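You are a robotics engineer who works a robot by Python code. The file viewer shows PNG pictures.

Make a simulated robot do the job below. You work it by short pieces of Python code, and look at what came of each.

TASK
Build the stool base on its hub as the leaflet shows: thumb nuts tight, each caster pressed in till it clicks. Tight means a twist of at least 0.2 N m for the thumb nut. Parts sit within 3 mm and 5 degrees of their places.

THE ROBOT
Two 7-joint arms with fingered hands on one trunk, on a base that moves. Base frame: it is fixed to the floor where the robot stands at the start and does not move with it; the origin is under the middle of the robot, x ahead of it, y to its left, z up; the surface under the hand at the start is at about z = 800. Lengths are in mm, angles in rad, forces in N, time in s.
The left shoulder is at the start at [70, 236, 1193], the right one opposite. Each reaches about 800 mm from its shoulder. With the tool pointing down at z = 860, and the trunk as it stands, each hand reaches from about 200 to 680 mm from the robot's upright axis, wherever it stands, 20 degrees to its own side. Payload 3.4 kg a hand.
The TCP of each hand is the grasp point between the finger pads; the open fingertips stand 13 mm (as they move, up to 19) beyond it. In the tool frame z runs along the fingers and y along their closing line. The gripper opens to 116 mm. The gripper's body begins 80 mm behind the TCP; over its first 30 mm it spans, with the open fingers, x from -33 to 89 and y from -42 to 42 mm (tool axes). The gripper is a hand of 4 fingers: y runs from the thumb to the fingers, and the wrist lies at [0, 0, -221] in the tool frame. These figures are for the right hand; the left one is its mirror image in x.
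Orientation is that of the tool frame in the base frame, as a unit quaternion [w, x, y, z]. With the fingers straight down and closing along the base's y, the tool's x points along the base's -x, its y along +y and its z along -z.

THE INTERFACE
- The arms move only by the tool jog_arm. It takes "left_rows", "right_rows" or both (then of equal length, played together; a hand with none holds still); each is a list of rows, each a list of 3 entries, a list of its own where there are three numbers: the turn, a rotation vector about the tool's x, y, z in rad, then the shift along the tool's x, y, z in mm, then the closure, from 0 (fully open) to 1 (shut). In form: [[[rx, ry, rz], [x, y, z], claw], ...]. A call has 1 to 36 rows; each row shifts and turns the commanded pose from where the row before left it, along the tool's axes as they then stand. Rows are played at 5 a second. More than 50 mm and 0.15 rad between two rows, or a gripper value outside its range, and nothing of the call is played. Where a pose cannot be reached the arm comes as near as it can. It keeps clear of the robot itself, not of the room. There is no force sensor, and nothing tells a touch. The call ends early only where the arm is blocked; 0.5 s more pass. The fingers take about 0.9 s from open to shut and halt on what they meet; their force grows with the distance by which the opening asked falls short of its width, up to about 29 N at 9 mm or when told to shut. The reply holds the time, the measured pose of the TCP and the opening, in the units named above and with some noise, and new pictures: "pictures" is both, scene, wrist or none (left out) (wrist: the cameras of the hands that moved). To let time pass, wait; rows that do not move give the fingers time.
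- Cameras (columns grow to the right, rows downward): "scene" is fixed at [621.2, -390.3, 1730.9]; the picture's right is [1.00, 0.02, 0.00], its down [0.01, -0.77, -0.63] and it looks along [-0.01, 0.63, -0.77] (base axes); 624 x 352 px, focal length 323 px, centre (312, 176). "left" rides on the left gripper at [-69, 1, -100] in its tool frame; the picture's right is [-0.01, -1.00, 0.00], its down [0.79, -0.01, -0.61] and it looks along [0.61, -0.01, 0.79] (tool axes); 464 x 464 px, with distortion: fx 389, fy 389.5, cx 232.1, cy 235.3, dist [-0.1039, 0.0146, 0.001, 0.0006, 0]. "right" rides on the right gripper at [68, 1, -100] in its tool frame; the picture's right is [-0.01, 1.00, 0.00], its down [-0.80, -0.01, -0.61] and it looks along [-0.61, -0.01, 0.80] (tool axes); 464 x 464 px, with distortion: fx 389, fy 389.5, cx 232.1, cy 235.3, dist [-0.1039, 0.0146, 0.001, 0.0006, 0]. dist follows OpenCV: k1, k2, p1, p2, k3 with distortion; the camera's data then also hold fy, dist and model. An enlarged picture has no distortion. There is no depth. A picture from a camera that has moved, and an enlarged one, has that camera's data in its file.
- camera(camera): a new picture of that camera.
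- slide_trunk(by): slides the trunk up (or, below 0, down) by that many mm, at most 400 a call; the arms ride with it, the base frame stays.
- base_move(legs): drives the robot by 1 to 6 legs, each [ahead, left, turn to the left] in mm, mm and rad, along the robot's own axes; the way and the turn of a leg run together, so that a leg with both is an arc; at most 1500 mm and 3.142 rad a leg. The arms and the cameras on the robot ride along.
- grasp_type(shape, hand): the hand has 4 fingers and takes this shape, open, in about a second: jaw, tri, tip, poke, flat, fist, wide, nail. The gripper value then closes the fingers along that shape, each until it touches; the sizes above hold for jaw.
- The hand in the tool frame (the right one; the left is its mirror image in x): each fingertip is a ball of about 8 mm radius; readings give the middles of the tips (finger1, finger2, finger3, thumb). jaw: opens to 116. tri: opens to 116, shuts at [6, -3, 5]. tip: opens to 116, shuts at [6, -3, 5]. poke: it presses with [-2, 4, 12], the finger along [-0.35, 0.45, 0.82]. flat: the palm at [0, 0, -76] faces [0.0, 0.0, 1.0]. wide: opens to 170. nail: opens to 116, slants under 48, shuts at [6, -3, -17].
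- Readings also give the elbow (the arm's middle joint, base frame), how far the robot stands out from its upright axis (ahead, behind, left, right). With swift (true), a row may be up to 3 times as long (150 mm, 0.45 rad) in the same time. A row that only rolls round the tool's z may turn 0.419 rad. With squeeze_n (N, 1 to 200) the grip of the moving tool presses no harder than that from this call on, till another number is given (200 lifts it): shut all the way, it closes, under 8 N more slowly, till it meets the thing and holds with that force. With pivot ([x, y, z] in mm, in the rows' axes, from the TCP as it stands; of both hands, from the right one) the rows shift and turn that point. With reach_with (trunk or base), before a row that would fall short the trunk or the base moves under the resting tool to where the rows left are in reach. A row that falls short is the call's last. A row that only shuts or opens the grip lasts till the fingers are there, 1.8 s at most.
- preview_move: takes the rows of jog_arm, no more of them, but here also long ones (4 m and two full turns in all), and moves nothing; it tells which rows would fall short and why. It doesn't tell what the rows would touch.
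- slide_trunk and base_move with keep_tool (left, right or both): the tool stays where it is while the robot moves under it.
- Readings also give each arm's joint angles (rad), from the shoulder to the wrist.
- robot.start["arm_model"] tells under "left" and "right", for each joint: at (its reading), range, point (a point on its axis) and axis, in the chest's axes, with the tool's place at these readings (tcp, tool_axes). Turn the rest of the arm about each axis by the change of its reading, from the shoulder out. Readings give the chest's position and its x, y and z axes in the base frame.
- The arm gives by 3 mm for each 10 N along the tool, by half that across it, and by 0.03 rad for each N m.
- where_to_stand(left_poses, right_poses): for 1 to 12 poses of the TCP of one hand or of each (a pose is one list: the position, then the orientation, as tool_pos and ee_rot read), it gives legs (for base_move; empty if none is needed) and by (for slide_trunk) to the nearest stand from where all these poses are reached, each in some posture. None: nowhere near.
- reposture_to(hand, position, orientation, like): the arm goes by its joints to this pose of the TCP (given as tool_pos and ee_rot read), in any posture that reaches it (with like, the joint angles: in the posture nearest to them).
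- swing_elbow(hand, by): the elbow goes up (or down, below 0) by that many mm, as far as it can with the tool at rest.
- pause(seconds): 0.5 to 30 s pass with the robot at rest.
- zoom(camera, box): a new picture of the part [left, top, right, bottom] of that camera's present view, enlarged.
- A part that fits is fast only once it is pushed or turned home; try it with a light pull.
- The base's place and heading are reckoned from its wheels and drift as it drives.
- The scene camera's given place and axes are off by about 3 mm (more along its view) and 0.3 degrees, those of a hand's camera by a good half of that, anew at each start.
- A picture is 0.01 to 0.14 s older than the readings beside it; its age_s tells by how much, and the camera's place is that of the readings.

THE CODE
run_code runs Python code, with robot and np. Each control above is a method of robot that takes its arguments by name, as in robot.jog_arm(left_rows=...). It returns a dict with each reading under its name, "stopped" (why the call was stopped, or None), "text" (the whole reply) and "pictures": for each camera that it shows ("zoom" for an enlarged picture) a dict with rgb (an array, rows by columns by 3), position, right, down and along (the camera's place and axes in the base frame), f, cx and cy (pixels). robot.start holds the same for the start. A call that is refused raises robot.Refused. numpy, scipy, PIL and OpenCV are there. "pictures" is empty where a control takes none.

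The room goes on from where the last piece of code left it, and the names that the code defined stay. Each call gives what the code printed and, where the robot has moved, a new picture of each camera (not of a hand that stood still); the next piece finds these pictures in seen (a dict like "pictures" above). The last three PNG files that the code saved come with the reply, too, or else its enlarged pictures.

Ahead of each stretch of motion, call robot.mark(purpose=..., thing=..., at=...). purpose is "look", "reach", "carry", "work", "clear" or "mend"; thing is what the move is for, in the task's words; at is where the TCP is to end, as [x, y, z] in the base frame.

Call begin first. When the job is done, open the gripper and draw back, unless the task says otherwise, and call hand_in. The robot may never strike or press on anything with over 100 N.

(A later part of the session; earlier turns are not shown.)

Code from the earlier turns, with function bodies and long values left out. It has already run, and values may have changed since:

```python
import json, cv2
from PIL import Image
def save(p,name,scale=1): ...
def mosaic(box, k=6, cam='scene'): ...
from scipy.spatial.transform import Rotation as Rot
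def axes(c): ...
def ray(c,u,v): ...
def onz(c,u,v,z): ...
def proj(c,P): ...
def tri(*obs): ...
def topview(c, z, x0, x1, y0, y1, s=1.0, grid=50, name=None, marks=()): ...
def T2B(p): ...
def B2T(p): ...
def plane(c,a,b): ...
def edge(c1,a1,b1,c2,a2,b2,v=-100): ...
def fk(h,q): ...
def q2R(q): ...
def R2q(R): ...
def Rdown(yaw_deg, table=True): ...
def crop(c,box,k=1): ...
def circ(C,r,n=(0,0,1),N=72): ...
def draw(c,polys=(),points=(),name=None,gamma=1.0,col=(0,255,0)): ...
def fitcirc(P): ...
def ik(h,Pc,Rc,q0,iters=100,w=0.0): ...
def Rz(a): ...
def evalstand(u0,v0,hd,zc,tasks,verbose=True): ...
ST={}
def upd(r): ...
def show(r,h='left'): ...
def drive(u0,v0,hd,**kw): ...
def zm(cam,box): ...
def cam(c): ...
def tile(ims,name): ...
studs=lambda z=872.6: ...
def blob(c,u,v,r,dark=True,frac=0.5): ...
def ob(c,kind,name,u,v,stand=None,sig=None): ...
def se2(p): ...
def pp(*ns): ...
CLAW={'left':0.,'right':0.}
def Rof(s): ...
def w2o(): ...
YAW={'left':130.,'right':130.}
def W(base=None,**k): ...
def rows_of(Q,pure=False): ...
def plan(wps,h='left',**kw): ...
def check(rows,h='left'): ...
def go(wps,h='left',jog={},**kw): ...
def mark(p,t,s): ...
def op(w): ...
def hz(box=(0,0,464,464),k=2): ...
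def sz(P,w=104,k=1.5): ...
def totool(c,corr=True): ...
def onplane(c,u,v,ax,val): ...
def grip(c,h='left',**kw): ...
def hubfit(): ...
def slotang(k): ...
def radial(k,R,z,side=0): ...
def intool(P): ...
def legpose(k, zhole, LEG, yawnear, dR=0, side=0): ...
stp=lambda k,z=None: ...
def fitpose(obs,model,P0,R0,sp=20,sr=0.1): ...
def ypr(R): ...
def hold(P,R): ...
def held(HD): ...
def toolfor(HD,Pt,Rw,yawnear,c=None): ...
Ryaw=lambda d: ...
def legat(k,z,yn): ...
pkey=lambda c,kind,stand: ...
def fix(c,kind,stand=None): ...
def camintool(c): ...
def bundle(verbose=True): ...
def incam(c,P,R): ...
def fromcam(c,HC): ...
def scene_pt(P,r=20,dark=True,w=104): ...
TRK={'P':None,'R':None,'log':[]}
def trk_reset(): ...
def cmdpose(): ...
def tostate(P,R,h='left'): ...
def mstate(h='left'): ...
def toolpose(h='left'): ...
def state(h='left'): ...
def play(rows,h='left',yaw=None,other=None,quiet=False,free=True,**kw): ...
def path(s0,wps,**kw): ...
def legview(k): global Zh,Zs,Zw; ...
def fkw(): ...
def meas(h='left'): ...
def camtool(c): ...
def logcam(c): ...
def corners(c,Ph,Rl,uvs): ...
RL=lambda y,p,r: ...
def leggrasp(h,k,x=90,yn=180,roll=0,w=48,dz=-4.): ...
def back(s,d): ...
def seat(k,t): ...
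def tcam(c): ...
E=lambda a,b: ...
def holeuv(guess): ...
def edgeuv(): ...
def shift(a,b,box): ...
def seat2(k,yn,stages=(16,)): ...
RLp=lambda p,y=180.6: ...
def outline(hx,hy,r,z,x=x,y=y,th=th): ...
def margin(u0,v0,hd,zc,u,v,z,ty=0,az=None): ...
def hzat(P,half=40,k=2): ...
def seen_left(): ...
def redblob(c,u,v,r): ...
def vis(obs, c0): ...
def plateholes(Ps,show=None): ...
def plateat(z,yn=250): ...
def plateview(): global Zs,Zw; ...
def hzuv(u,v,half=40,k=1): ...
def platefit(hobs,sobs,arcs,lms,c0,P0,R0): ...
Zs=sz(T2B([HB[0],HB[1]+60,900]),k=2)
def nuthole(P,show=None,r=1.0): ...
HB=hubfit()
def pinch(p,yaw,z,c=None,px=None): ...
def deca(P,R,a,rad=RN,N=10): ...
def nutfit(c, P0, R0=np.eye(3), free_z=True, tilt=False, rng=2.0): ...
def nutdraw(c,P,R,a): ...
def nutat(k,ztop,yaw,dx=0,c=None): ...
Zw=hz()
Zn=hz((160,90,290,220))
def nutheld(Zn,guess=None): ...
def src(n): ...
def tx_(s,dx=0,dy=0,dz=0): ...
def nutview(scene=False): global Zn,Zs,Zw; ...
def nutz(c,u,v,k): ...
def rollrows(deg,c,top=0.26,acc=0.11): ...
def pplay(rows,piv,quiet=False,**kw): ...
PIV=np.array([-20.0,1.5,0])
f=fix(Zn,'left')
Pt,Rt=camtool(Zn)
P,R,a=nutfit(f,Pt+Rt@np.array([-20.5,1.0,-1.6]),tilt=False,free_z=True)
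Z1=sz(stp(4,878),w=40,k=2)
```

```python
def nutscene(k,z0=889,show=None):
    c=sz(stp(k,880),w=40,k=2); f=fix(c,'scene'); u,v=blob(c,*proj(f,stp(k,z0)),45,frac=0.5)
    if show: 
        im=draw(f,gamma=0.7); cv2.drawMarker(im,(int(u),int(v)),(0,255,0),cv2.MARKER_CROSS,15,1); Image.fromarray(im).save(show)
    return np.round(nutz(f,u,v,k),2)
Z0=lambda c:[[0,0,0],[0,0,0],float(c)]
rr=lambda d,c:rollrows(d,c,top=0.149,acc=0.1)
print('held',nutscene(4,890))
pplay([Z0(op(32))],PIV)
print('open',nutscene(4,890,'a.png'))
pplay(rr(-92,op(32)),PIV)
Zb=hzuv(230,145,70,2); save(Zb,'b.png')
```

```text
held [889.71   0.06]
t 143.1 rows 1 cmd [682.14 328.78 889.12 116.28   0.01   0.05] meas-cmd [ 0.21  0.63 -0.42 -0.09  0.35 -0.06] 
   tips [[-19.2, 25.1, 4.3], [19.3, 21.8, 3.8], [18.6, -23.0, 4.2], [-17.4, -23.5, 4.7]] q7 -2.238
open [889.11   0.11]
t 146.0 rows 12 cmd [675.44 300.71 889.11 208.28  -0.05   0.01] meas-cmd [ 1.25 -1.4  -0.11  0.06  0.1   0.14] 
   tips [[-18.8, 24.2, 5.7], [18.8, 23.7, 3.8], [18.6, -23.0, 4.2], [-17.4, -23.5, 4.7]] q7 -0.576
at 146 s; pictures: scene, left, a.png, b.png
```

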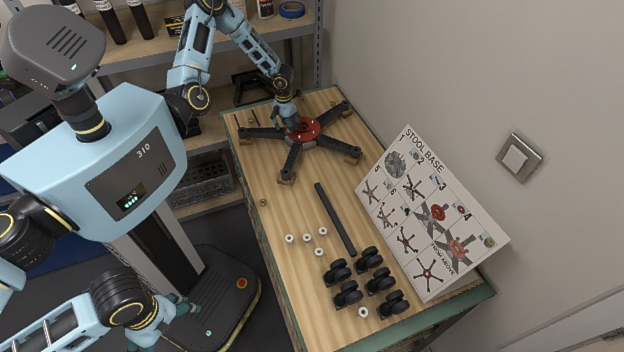

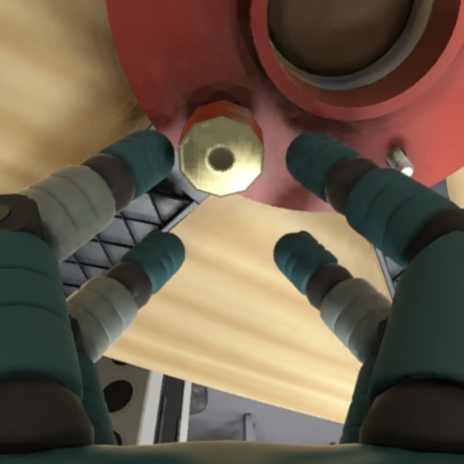

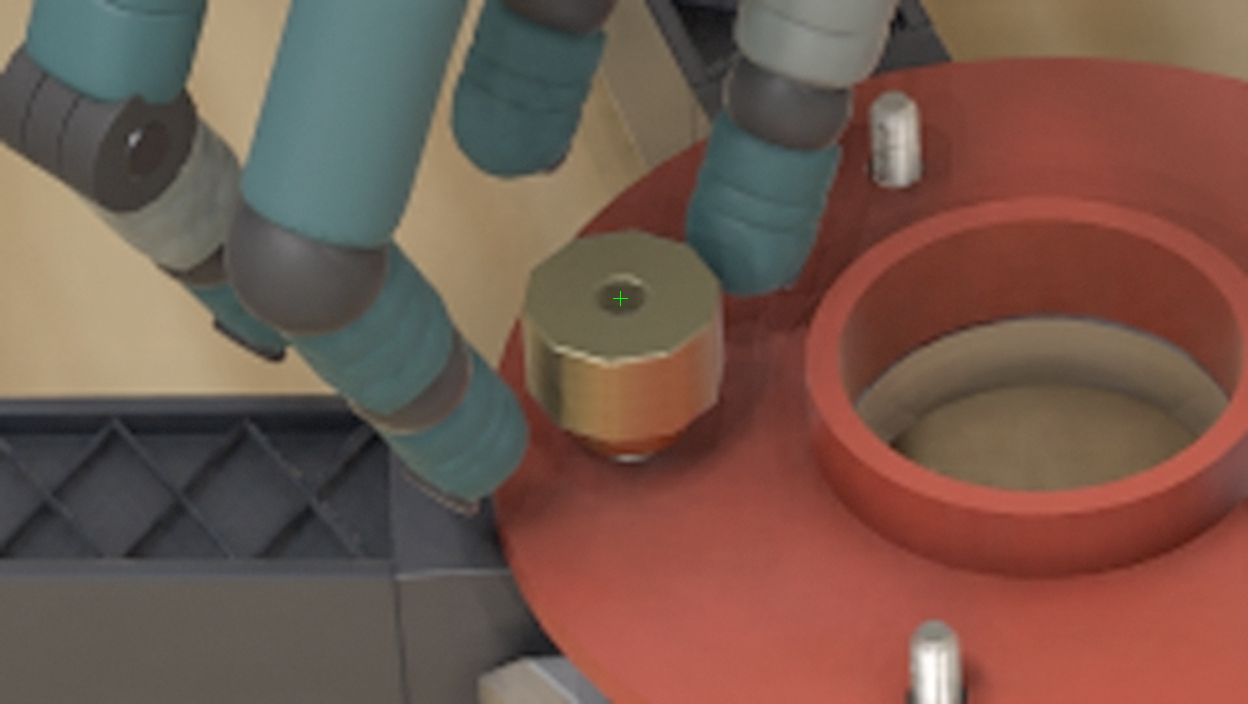

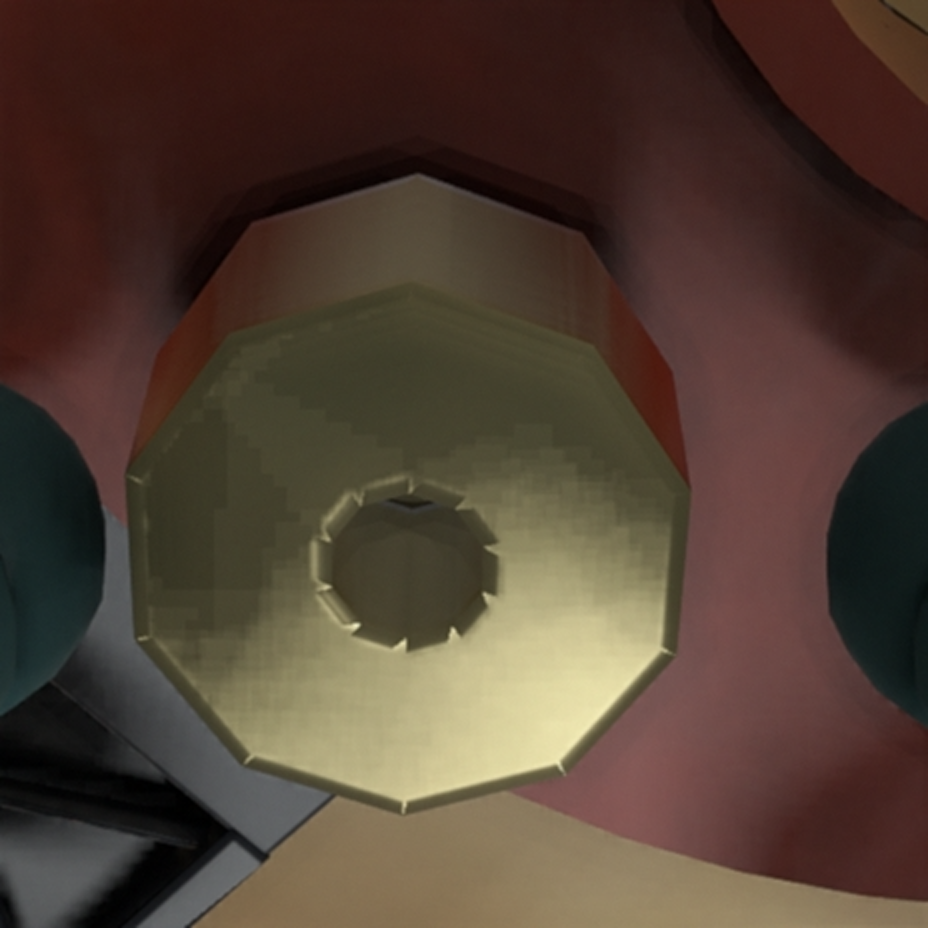

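```python
def feed(rows,dx=0,dy=0,dz=0):
    n=len(rows); return [[r[0],[dx/n,dy/n,dz/n],r[2]] for r in rows]
pplay([[[0,0,0],[-0.3,1.0,1.0],op(12)],Z0(op(12))]+feed(rr(92,op(12)),dz=0.8),PIV)
print('held',nutscene(4,889,'a.png'))
Zb=hzuv(230,145,70,2); save(Zb,'b.png')
```

```text
t 149.3 rows 14 cmd [681.93 329.8  887.32 116.28   0.01   0.05] meas-cmd [ 0.6   0.28 -0.02 -0.24 -0.13 -0.37] 
   tips [[-18.6, 18.8, 4.1], [18.3, 6.3, 0.5], [19.2, -5.5, 0.2], [-19.2, -16.4, 3.9]] q7 -2.239
held [888.89   0.1 ]
at 149 s; pictures: scene, left, a.png, b.png
```

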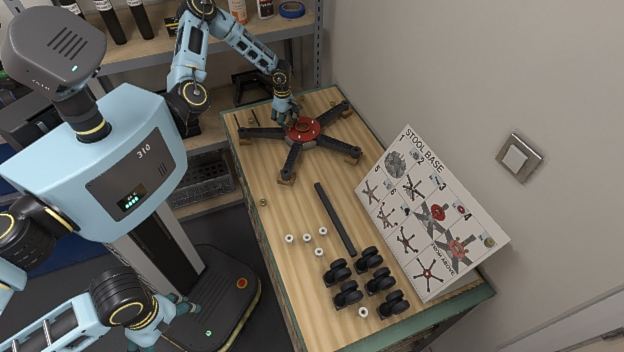

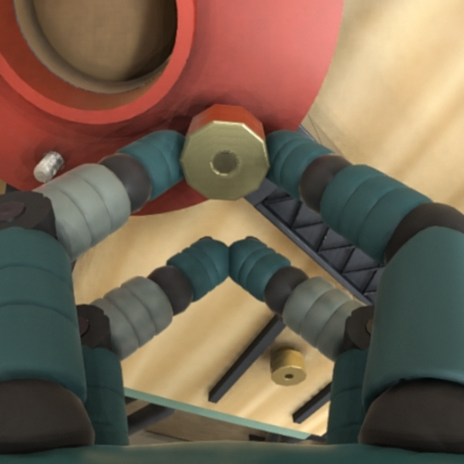

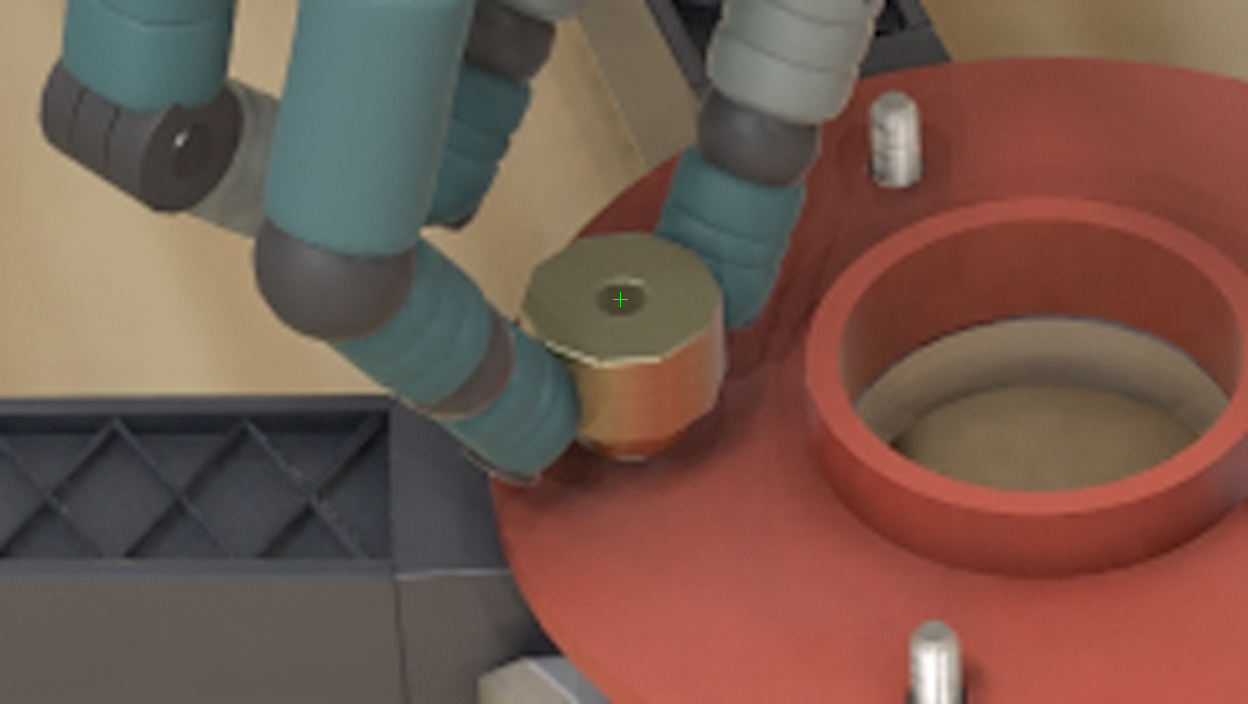

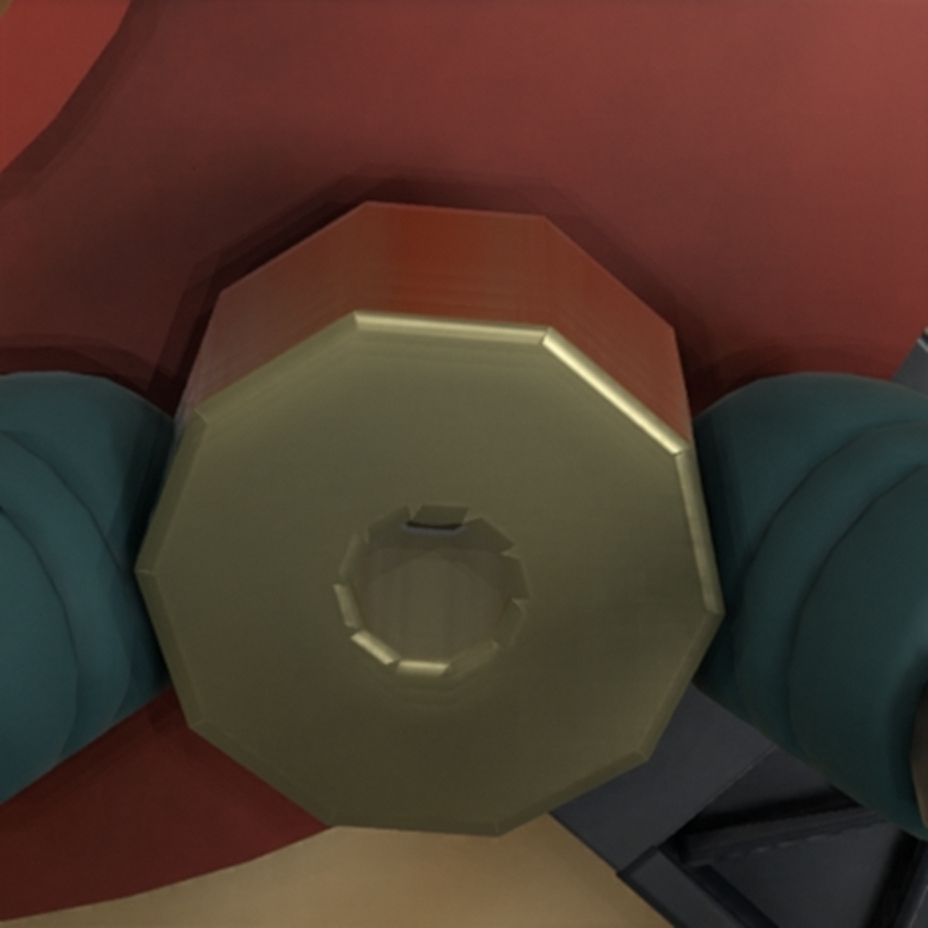

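```python
def nang(tag='',show=None,z=-1.8):
    c=hzuv(230,150,60,1); f=fix(c,'left'); Pt,Rt=camtool(c)
    u,v=blob(c,*proj(f,Pt+Rt@np.array([-20,1.5,z])),60,frac=0.5) if 0 else (None,None)
    P,R,a=nutfit(f,Pt+Rt@np.array([-20.2,1.5,z]),tilt=False,rng=2.0)
    s=tostate(Pt,Rt); it=Rt.T@(P-Pt)
    print(f'  {tag}: angle {a:.1f} inhand {(a-s[3])%36:.1f} intool',it.round(1),'yaw %.1f'%s[3])
    if show: Image.fromarray(nutdraw(f,P,R,a)).save(show)
    return a,it
nang('end of stroke 2')
pplay([Z0(op(32))],PIV,quiet=True)
nang('opened')
rows=rr(-115,op(32)); 
for r_ in rows[:3]: r_[1]=[0,0,-1.0]
for r_ in rows[-3:]: r_[1]=[0,0,0.6]
pplay(rows,PIV)
nang('returned','a.png',z=-0.5)
Zs=sz(stp(4,880),w=60,k=2); save(Zs,'b.png')
```

```text
end of stroke 2: angle 21.7 inhand 13.6 intool [-20.5   1.5  -2.4] yaw 116.1
  opened: angle 21.7 inhand 13.6 intool [-20.2   2.   -2.7] yaw 116.1
t 154.3 rows 15 cmd [680.79 295.99 888.5  231.28  -0.05  -0.01] meas-cmd [-0.34 -0.35  0.3   0.09  0.19 -0.18] 
   tips [[-18.1, 23.8, 5.3], [18.6, 24.1, 5.0], [18.7, -23.7, 4.4], [-18.2, -22.3, 4.6]] q7 -0.192
  returned: angle 22.2 inhand 6.7 intool [-17.9   0.3   4.6] yaw 231.5
at 154 s; pictures: scene, left, a.png, b.png
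```

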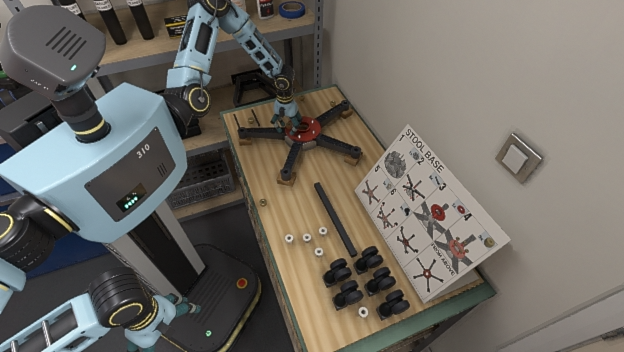

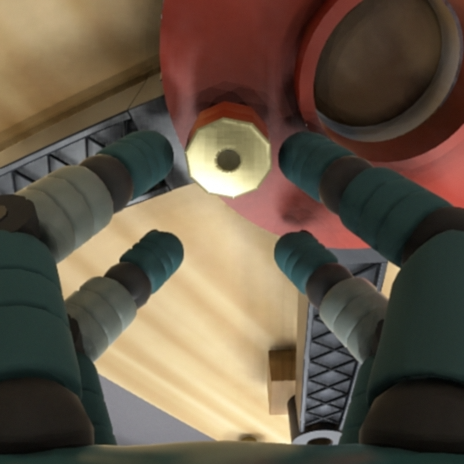

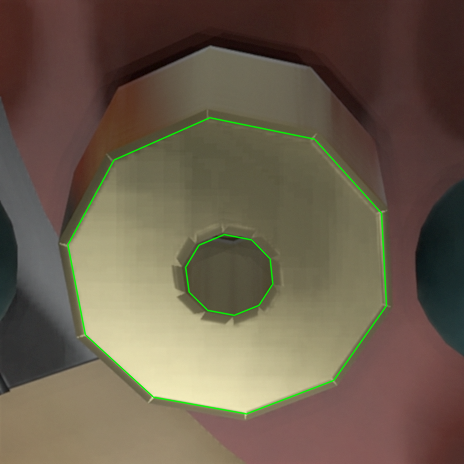

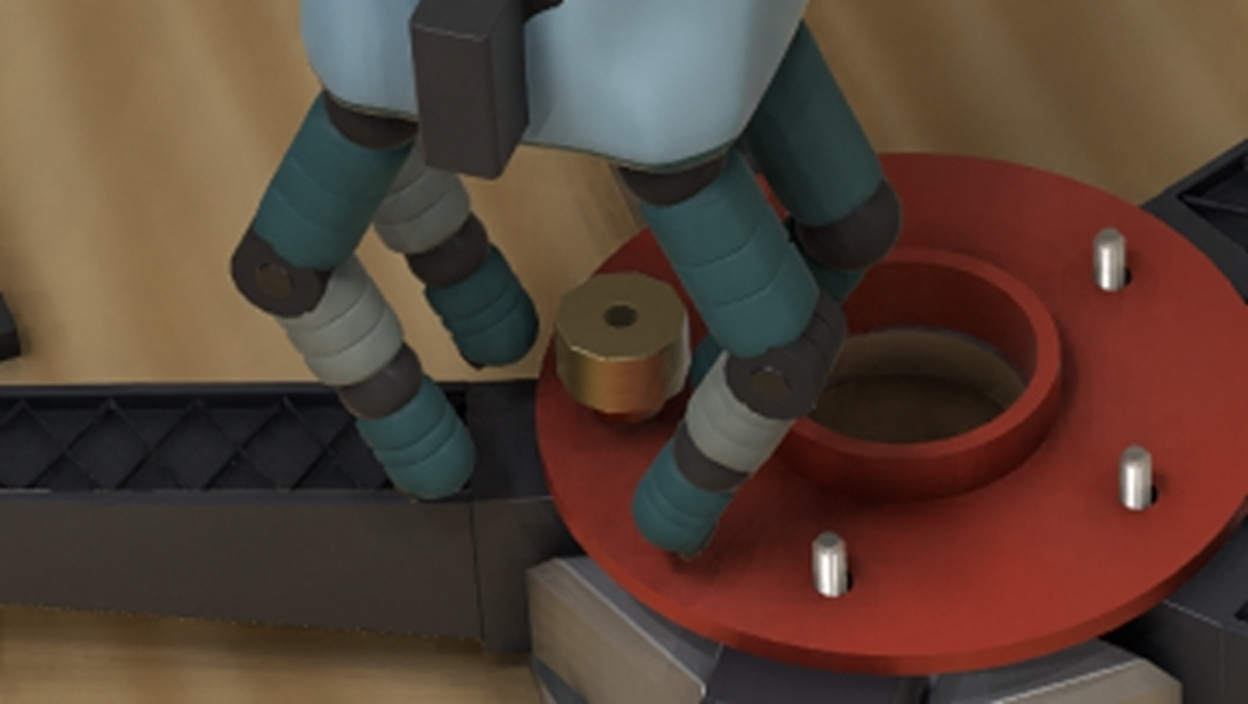

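```python
pplay([[[0,0,0],[0,0,0.0],op(12)],Z0(op(12))],PIV)
nang('closed',z=-1)
pplay(feed(rr(118,op(12)),dz=0.6),PIV)
nang('turned','a.png')
print('held',nutscene(4,889,'b.png'))
```

```text
t 156.1 rows 2 cmd [680.79 295.99 888.5  231.28  -0.05  -0.01] meas-cmd [ 0.38  1.08  0.3  -0.07  0.05  0.01] 
   tips [[-19.0, 18.4, 3.7], [19.0, 5.1, 0.5], [19.2, -6.6, 1.4], [-18.2, -16.0, 3.7]] q7 -0.201
  closed: angle 24.1 inhand 8.9 intool [-17.4   0.6   1.4] yaw 231.2
t 159.5 rows 15 cmd [682.84 330.31 887.92 113.28   0.02   0.04] meas-cmd [ 0.25  0.08 -0.52 -0.07 -0.02 -0.04] 
   tips [[-19.4, 17.9, 4.6], [19.0, 5.1, 0.5], [19.2, -6.6, 1.4], [-18.2, -16.0, 3.7]] q7 -2.292
  turned: angle 17.6 inhand 12.3 intool [-20.2   1.1  -1.5] yaw 113.3
held [888.76   0.02]
at 159 s; pictures: scene, left, a.png, b.png
```

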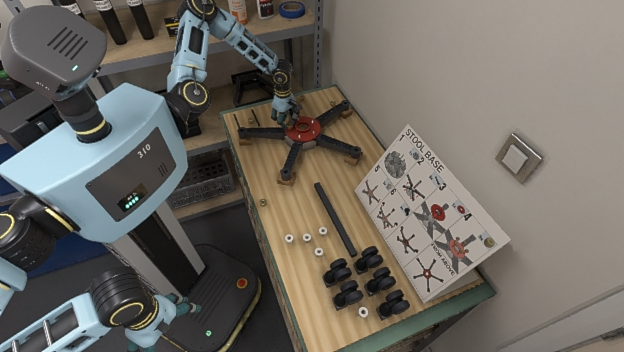

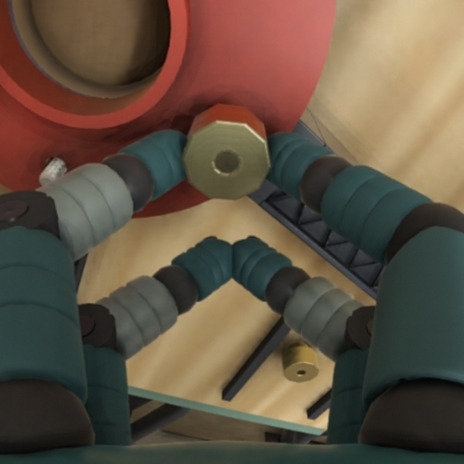

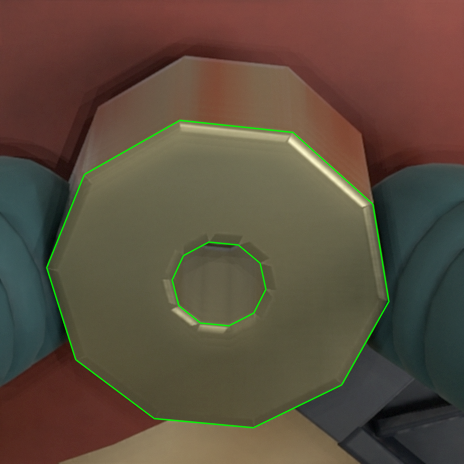

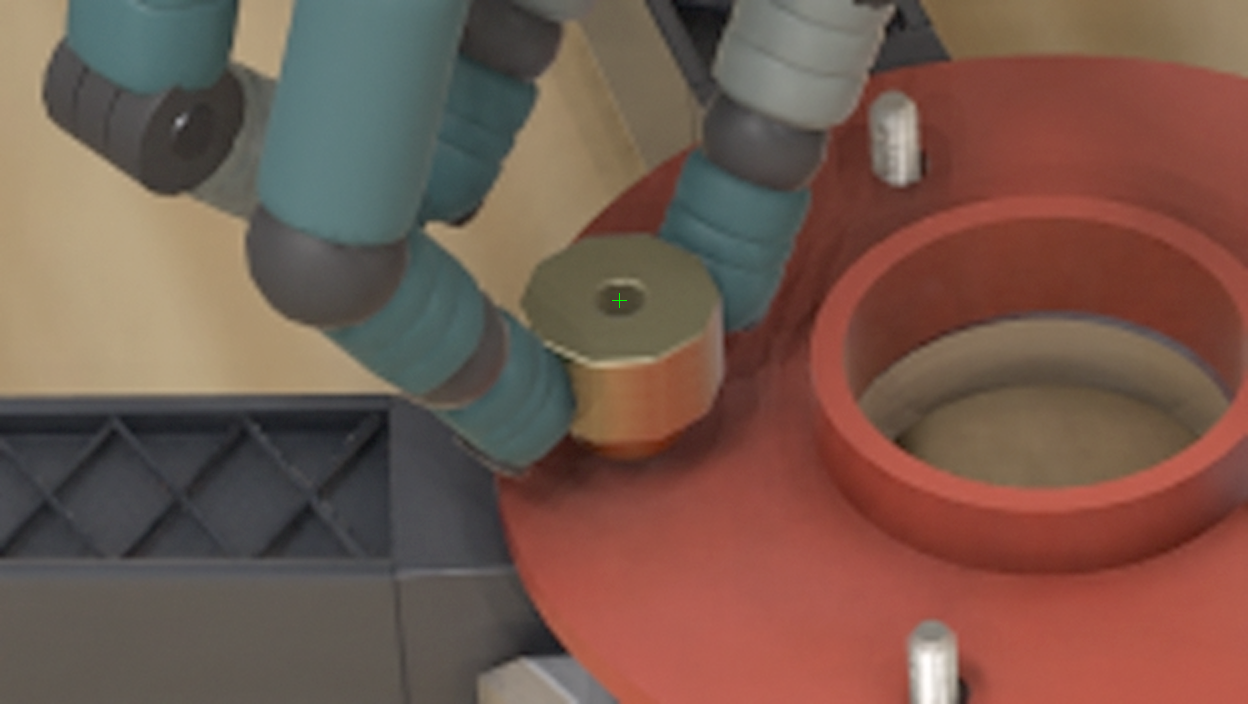

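```python
def cycle(y0,y1,dzgrip=0,dzfeed=0.5,wo=31,cc=op(12),top=0.149,acc=0.1,**kw):
    y=state()[3]
    rows=[Z0(op(wo))]+feed(rollrows(y-y0,op(wo),top,acc),dz=dzgrip)+[Z0(cc),Z0(cc)]+feed(rollrows(y0-y1,cc,top,acc),dz=dzfeed)
    return pplay(rows,PIV,**kw)
for i in range(3):
    cycle(208,114,dzgrip=-0.5,dzfeed=0.8)
    nang('turned'); print('z',nutscene(4,888.5,'b.png'))
```

```text
t 166.6 rows 27 cmd [682.62 330.19 887.62 114.     0.02   0.05] meas-cmd [ 0.28  3.32 -0.22  0.19 -0.02 -0.05] 
   tips [[-19.1, 16.8, 4.0], [18.8, 4.1, -0.1], [19.3, -7.0, 0.2], [-18.2, -16.0, 3.7]] q7 -2.278
  turned: angle 3.7 inhand 33.5 intool [-22.9   0.9  -1.1] yaw 114.1
z [888.78   0.09]
t 173.7 rows 27 cmd [682.62 330.19 887.32 114.     0.02   0.05] meas-cmd [ 0.33  0.37 -0.92 -0.02 -0.27 -0.07] 
   tips [[-18.7, 17.9, 5.8], [19.3, 5.9, 0.0], [18.4, -4.2, 1.1], [-19.6, -16.0, 4.4]] q7 -2.271
  turned: angle 21.8 inhand 15.9 intool [-20.4   1.1  -2.2] yaw 113.9
z [888.58   0.08]
t 181.1 rows 27 cmd [682.62 330.19 887.02 114.     0.02   0.05] meas-cmd [ 1.14  2.52 -2.52  0.34 -0.27 -0.07] 
   tips [[-19.2, 16.0, 3.5], [18.9, 5.6, 0.5], [19.2, -4.3, 0.4], [-19.3, -15.7, 3.4]] q7 -2.265
  turned: angle 6.9 inhand 0.6 intool [-22.7   0.5  -3.6] yaw 114.3
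z [888.48   0.29]
at 181 s; pictures: scene, b.png
```

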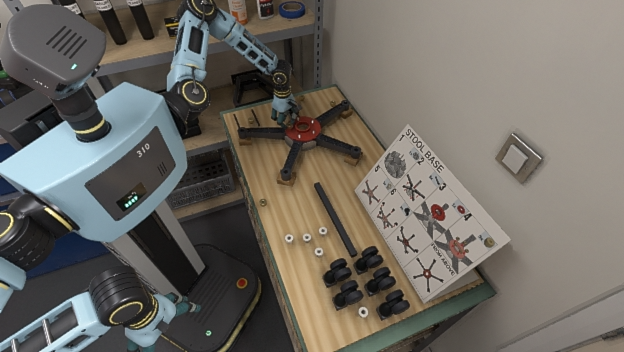

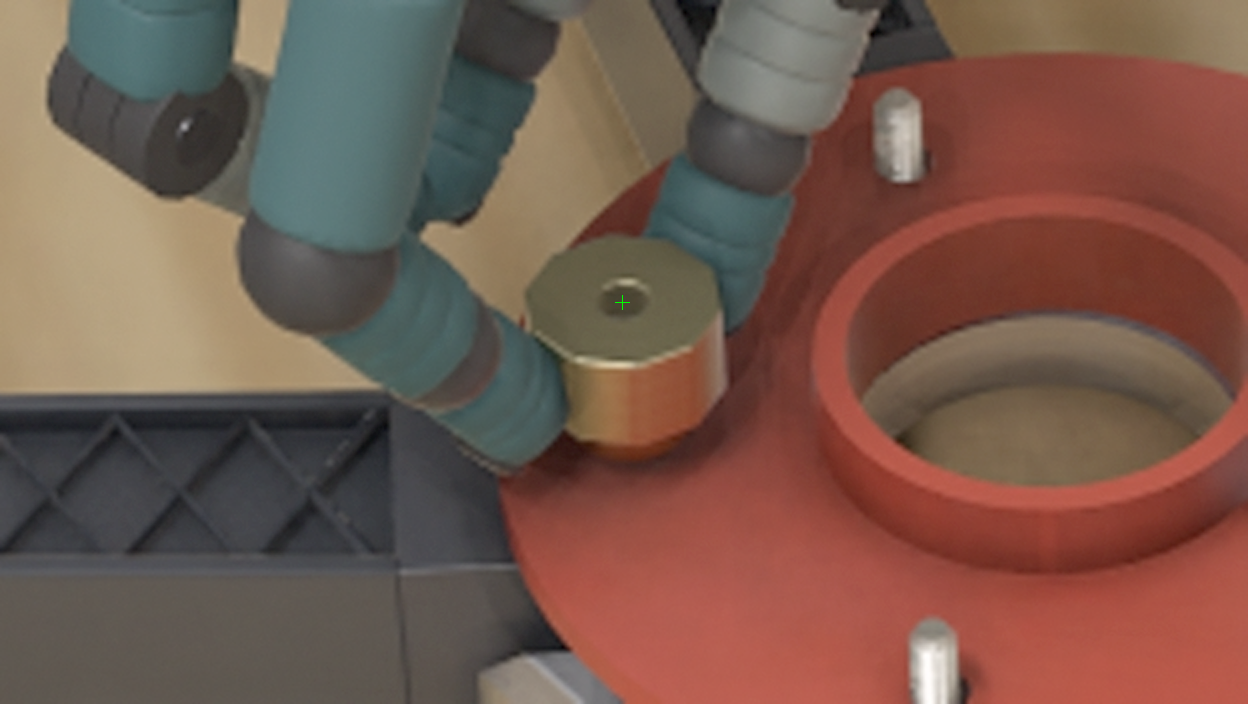

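```python
Za=sz(stp(4,880),w=40,k=2)
pplay([Z0(op(31))],PIV)
Zb=sz(stp(4,880),w=40,k=2)
def tshift(a,b,box,m=25):
    l,t,r_,b_=box; g=lambda x:cv2.GaussianBlur(x['rgb'].astype(np.float32),(0,0),1.5)
    A,B=g(a),g(b); res=cv2.matchTemplate(B[t-m:b_+m,l-m:r_+m],A[t:b_,l:r_],cv2.TM_CCOEFF_NORMED)
    _,mx,_,p=cv2.minMaxLoc(res); x,y=p; sub=lambda a,b,c:0.5*(a-c)/(a-2*b+c)
    if 0<x<2*m and 0<y<2*m: return round(x-m+sub(*res[y,x-1:x+2]),2),round(y-m+sub(*res[y-1:y+2,x]),2),round(mx,2)
    return x-m,y-m,mx
for nm,box in dict(st5=(865,80,925,150),st3=(900,612,970,670),nut=(585,270,660,330),leg=(100,380,400,580),wood=(30,590,400,675)).items(): print(nm,tshift(Z1,Za,box),tshift(Z1,Zb,box))
print(nutscene(4,888.5,'b.png'))
nang('open','a.png')
```

```text
t 182.5 rows 1 cmd [682.62 330.19 887.02 114.     0.02   0.05] meas-cmd [-0.7   1.02 -1.52 -0.02 -0.12 -0.  ] 
   tips [[-18.5, 24.1, 5.2], [19.1, 22.9, 5.0], [19.2, -23.2, 5.2], [-19.5, -22.3, 4.3]] q7 -2.267
st5 (np.float32(3.14), np.float32(9.68), 0.98) (np.float32(3.94), np.float32(10.32), 0.97)
st3 (np.float32(-1.32), np.float32(9.74), 1.0) (np.float32(-1.13), np.float32(9.69), 0.99)
nut (np.float32(3.1), np.float32(19.72), 0.98) (np.float32(3.0), np.float32(19.42), 0.98)
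leg (np.float32(0.83), np.float32(9.69), 0.97) (np.float32(-1.94), np.float32(9.36), 0.83)
wood (np.float32(2.97), np.float32(14.29), 0.86) (np.float32(4.24), np.float32(22.56), 0.86)
[888.51   0.27]
  open: angle 6.3 inhand 0.2 intool [-21.1   2.1  -4. ] yaw 114.0
at 182 s; pictures: scene, left, b.png, a.png
```

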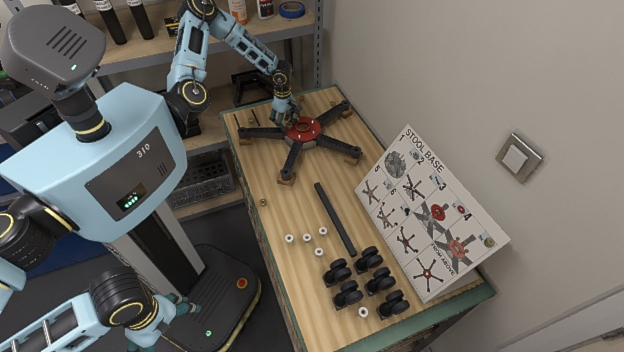

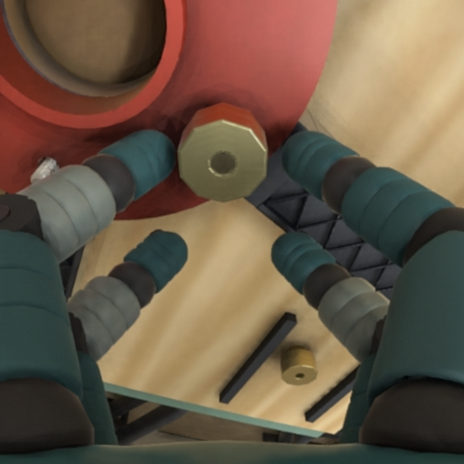

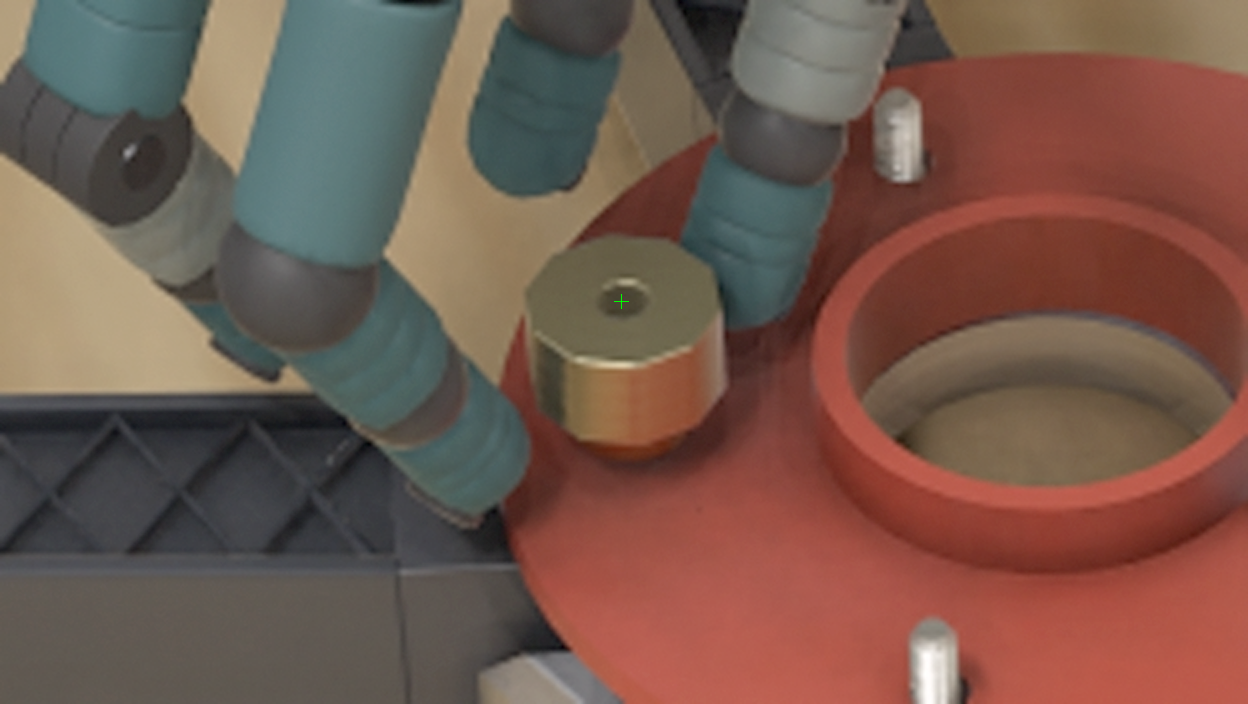

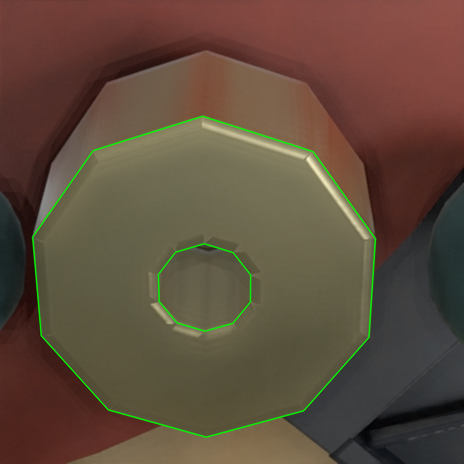

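```python
def onpiv(C,yaw,z,c,piv=None):
    piv=PV if piv is None else piv; a=np.radians(yaw)
    return np.array([C[0]-piv[0]*np.cos(a)-piv[1]*np.sin(a),C[1]-piv[0]*np.sin(a)+piv[1]*np.cos(a),z,yaw,0,0,c])
def arc(C0,C1,y0,y1,z0,z1,c,top=0.149,acc=0.1):
    f=np.cumsum([abs(r[0][2]) for r in rollrows(y0-y1,c,top,acc)]); f/=f[-1]
    return [onpiv(np.array(C0)+(np.array(C1)-C0)*t,y0+(y1-y0)*t,z0+(z1-z0)*t,c) for t in f]
def pivnow():
    s=state(); a=np.radians(s[3]); return np.array([s[0]+PV[0]*np.cos(a)+PV[1]*np.sin(a),s[1]+PV[0]*np.sin(a)-PV[1]*np.cos(a)])
def run(Q,quiet=True,**kw):
    return play(rows_of(np.array([state()]+list(Q))),yaw=Q[-1][3],free=False,quiet=quiet,**kw)
def stroke(C,y0,y1,z,dz=0.3,wo=31,cc=op(12),release=True,**kw):
    # from open fingers: turn back, pinch, turn on, let go
    s=state(); Q=arc(pivnow(),C,s[3],y0,s[2],z,op(wo)) if abs(s[3]-y0)>1 else []
    g=onpiv(C,y0,z,cc); Q+=[g,g]+arc(C,C,y0,y1,z,z-dz,cc)
    if release: Q+=[onpiv(C,y1,z-dz,op(wo))]
    rows=rows_of(np.array([s]+Q))
    rows=[[[0,0,0],[0,0,0],r[2]] if np.linalg.norm(r[0])<1e-6 and np.linalg.norm(r[1])<1e-6 else r for r in rows]
    return play(rows,yaw=y1,free=False,quiet=True,**kw)
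def nutlook(ztop,tag='',show=None):
    c=hzuv(230,150,60,1); f=fix(c,'left'); Pt,Rt=camtool(c)
    P0=Pt+Rt@np.array([PV[0],PV[1],0]); P0[2]=ztop
    P,R,a=nutfit(f,P0,free_z=False,rng=2.7); s=tostate(Pt,Rt); it=Rt.T@(P-Pt)
    Pc,Rc=toolpose(); Cc=B2T(Pc+Rc@it)[:2]
    print(f't {ST["t"]} {tag} angle {a:.1f} inhand {(a-s[3]+18)%36-18:.1f} intool',it.round(1),'C(cmd)',Cc.round(1),'C(meas)',B2T(P)[:2].round(1))
    if show: Image.fromarray(nutdraw(f,P,R,a)).save(show)
    return a,Cc
def gauge(ref,c,nutbox,refboxes):
    n=np.array(tshift(ref,c,nutbox)[:2],float); m=np.array([tshift(ref,c,b)[:2] for b in refboxes],float)
    return n,m
PV=np.array([-18.8,0.9]); C=np.array([693.0,312.5]); REF=Zb
NB=(590,278,655,325); RB=[(870,80,928,150),(905,612,962,670)]
for i in range(3):
    stroke(C,216,108,888.8-0.3*i,squeeze_n=15)
    nutlook(887.9-0.3*i,show='a.png'); Zs=sz(stp(4,880),w=40,k=2); n,m=gauge(REF,Zs,NB,RB); print('   sunk %.2f'%((n[1]-m[:,1].mean())/6.2),n,m.ravel())
save(Zs,'b.png')
```

```text
t 190.1  angle 12.9 inhand 13.0 intool [-19.9   0.6  -2.2] C(cmd) [693.  311.3] C(meas) [692.6 313. ]
   sunk -0.18 [-0.15  1.65] [ 1.09  5.6  -0.17 -0.02]
t 198.3  angle 17.6 inhand 17.7 intool [-18.7  -0.7  -0. ] C(cmd) [691.5 312.1] C(meas) [692.2 313.7]
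   sunk -0.36 [-3.52 -0.33] [ 0.94  5.66 -6.4  -1.83]
t 206.6  angle 20.5 inhand -15.3 intool [-19.5  -0.6  -1.5] C(cmd) [691.8 311.4] C(meas) [692.9 314.4]
   sunk -0.10 [-3.18  1.16] [ 0.88  5.82 -6.38 -2.29]
at 207 s; pictures: scene, left, a.png, b.png
```

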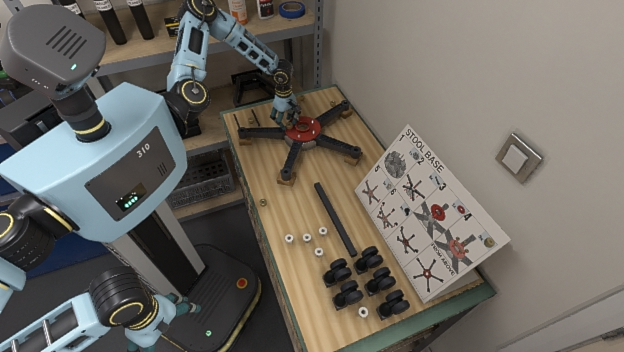

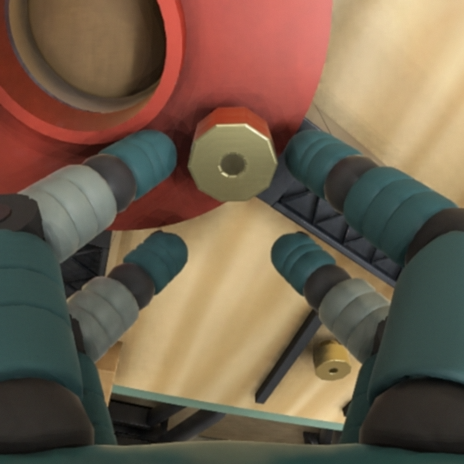

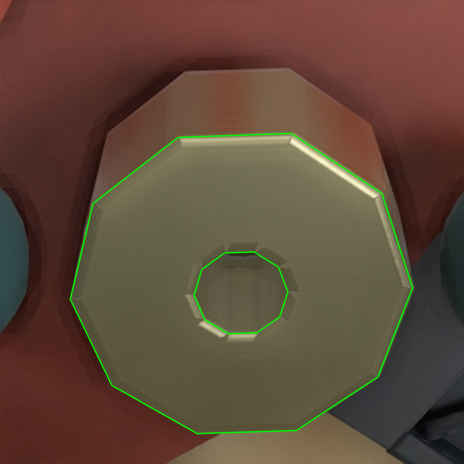

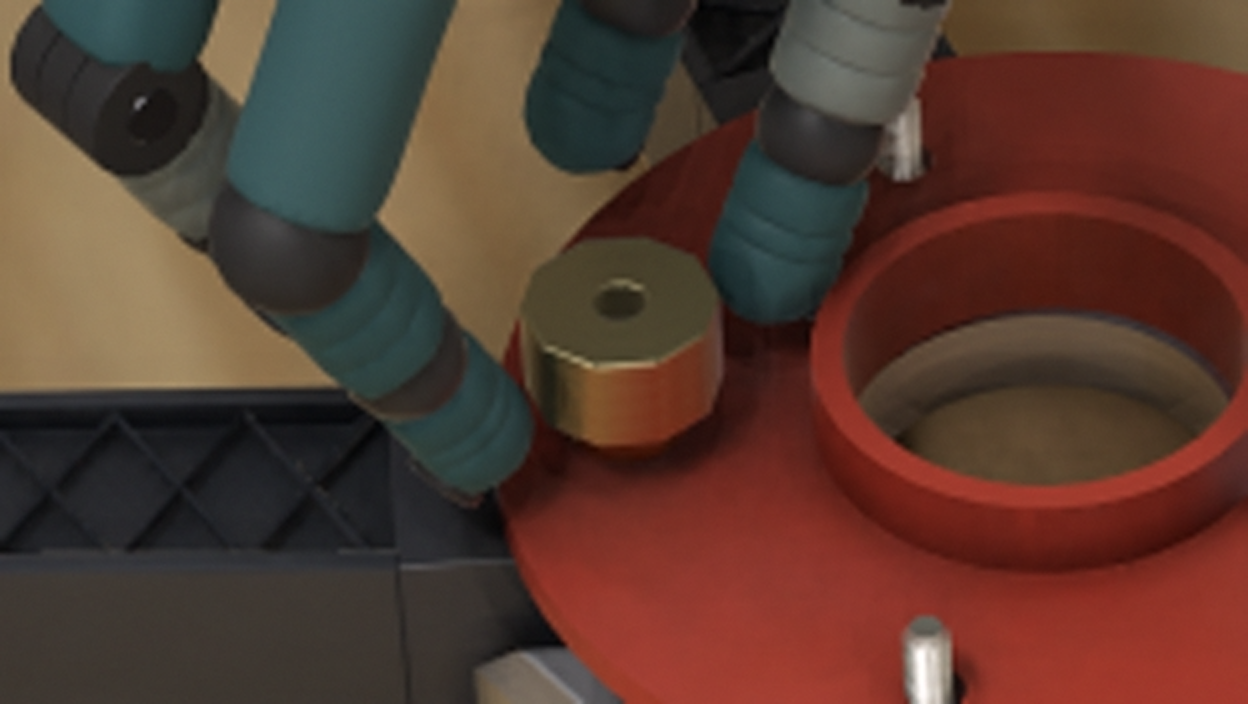

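```python
ims=[]
for k in range(1,6):
    c=sz(T2B(radial(k,235.5,850)),w=50,k=1); f=fix(c,'scene')
    ims.append(draw(f,polys=[circ(T2B(radial(k,235.5,870.5)),19.25)] if 0 else [],points=[T2B(radial(k,235.5,870.5))],gamma=0.7))
c=sz(T2B([HB[0],HB[1],860]),w=70,k=1); ims.append(draw(fix(c,'scene'),points=[stp(k) for k in range(1,6)],gamma=0.7))
Image.fromarray(np.vstack([np.hstack(ims[i:i+2]) for i in (0,2,4)])).save('a.png')
Zh=sz(T2B([HB[0]+15,HB[1],865]),w=48,k=2); draw(fix(Zh,'scene'),points=[stp(k) for k in range(1,6)],gamma=0.7,name='b.png')
```

```text
at 207 s; pictures: a.png, b.png
```

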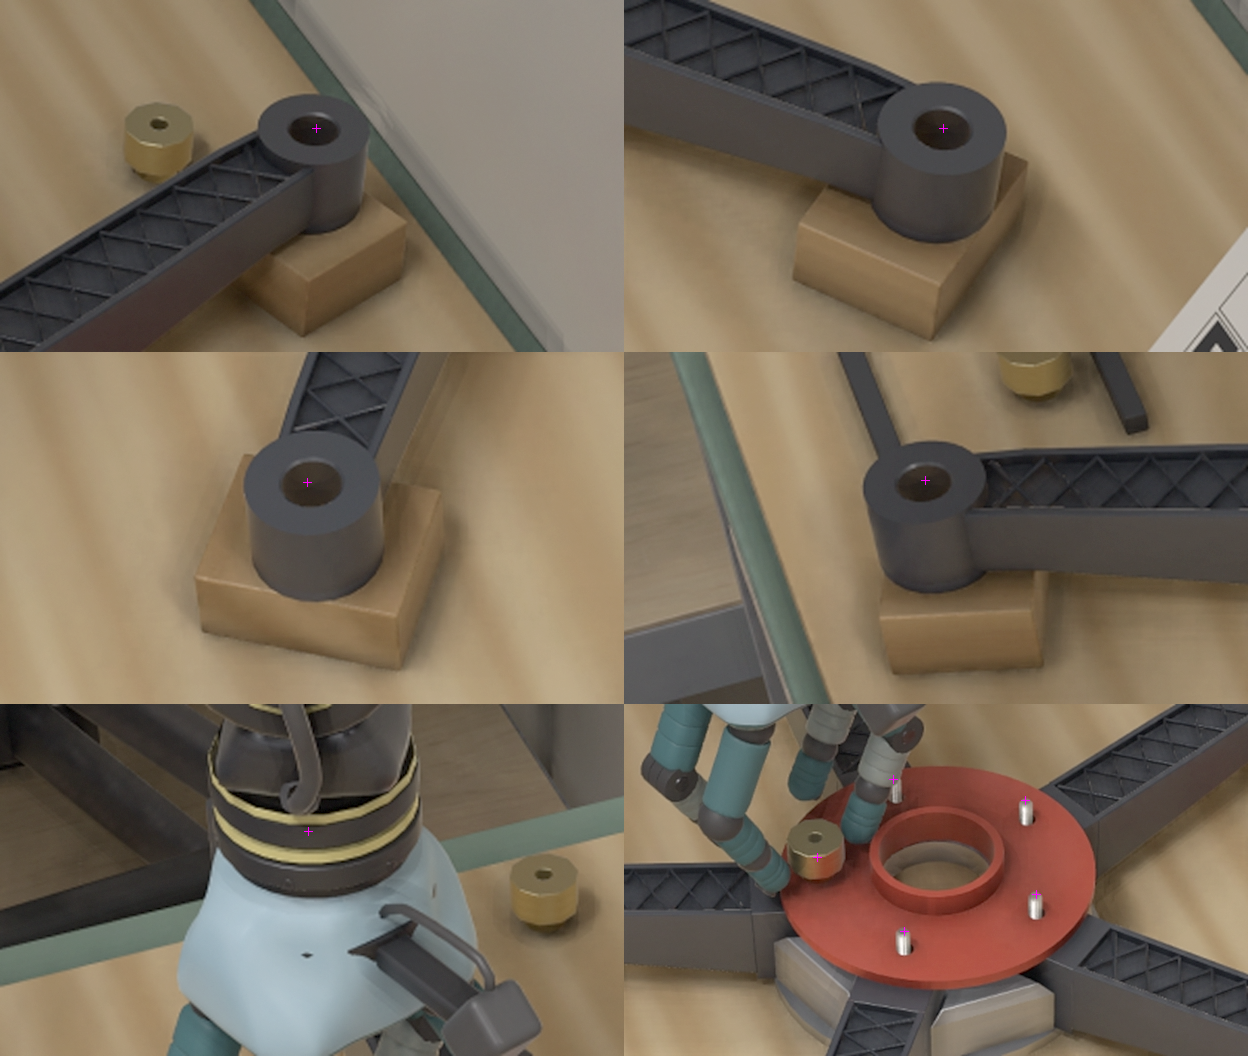

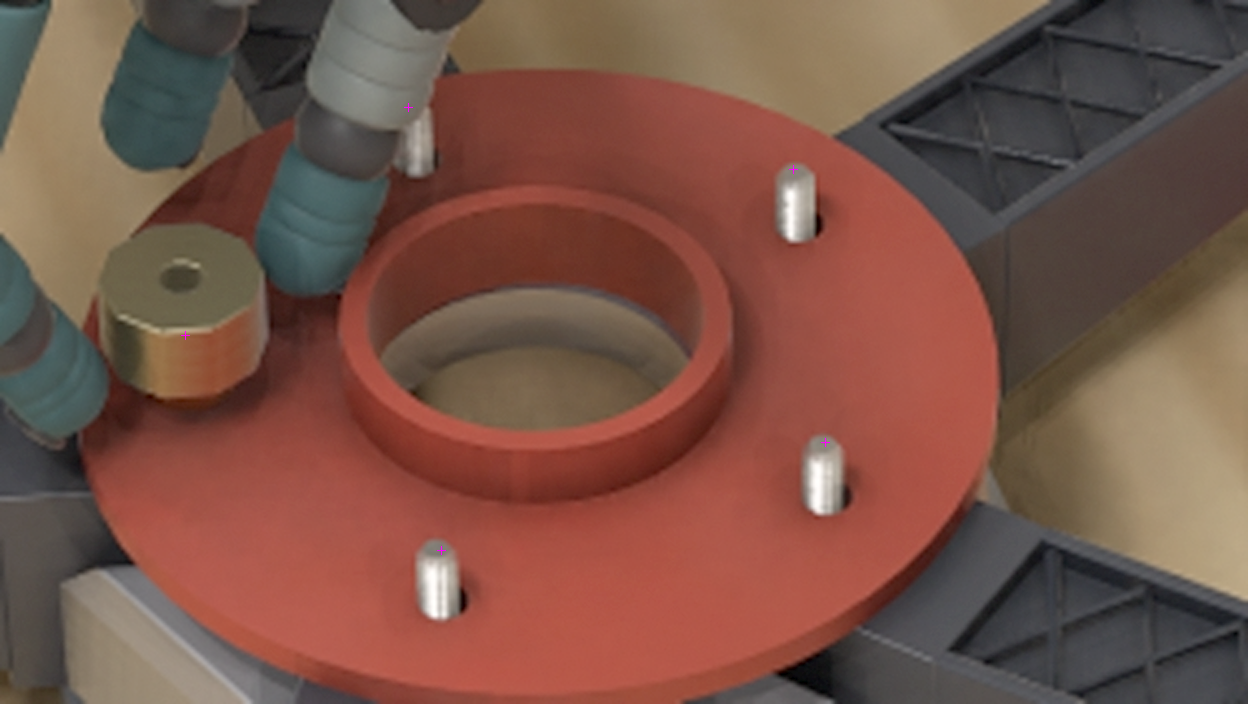

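```python
def studpix(c,f,k):
    u,v=proj(f,stp(k,871)); s=f['f']/np.linalg.norm(stp(k)-f['position']); w,h=int(7*s),int(10*s)
    l,t=int(u)-w,int(v)-h; im=cv2.GaussianBlur(c['rgb'].astype(np.float32),(0,0),1)[t:t+2*h,l:l+2*w]
    g=im[...,1]; bg=np.median(g); wgt=np.clip((g-bg)/(25)-0.5,0,1)*(im[...,0]>=0.9*im[...,1])
    yy,xx=np.mgrid[:2*h,:2*w]; A=wgt.sum()
    return l+(wgt*xx).sum()/A,t+(wgt*yy).sum()/A,A/s/s
def hubscene(ks,nut=None,z0=886,show=None):
    c=sz(T2B([HB[0],HB[1],868]),w=48,k=2); f=fix(c,'scene'); A=[];B=[];ar=[]; im=draw(f,gamma=0.7)
    for k in ks:
        u,v,a=studpix(c,f,k); A.append(B2T(stp(k))[:2]); B.append(B2T(onz(f,u,v,ZMID))[:2]); ar.append(round(a))
        cv2.drawMarker(im,(int(u),int(v)),(0,255,0),cv2.MARKER_CROSS,15,1)
    A,B=np.array(A),np.array(B); a,b=A-A.mean(0),B-B.mean(0)
    th=np.arctan2((a[:,0]*b[:,1]-a[:,1]*b[:,0]).sum(),(a*b).sum()); R=Rz(th)[:2,:2]
    cen=B.mean(0)+R@(HB[:2]-A.mean(0)); res=np.linalg.norm(b-a@R.T,axis=1).max()
    HB[:2]=cen; HB[3]+=np.degrees(th); z=None
    if nut:
        u,v=blob(c,*proj(f,stp(nut,z0)),34,frac=0.5); z=np.round(nutz(f,u,v,nut),2); cv2.drawMarker(im,(int(u),int(v)),(0,255,0),cv2.MARKER_CROSS,15,1)
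    if show: Image.fromarray(im).save(show)
    print('   hub',HB[[0,1,3]].round(2),'res %.2f'%res,ar,'nut z',z); return z
HB0=HB.copy(); ZMID=870.9
hubscene([1,2,3],4,887,'a.png'); hubscene([1,2,3],4,887); print(radial(4,HB[4],0))
```

```text
hub [742.33 296.21  17.55] res 0.16 [64, 64, 63] nut z [887.77   0.29]
   hub [742.33 296.2   17.55] res 0.15 [64, 64, 63] nut z [887.74   0.31]
[692.99 312.66   0.  ]
at 207 s; pictures: a.png
```

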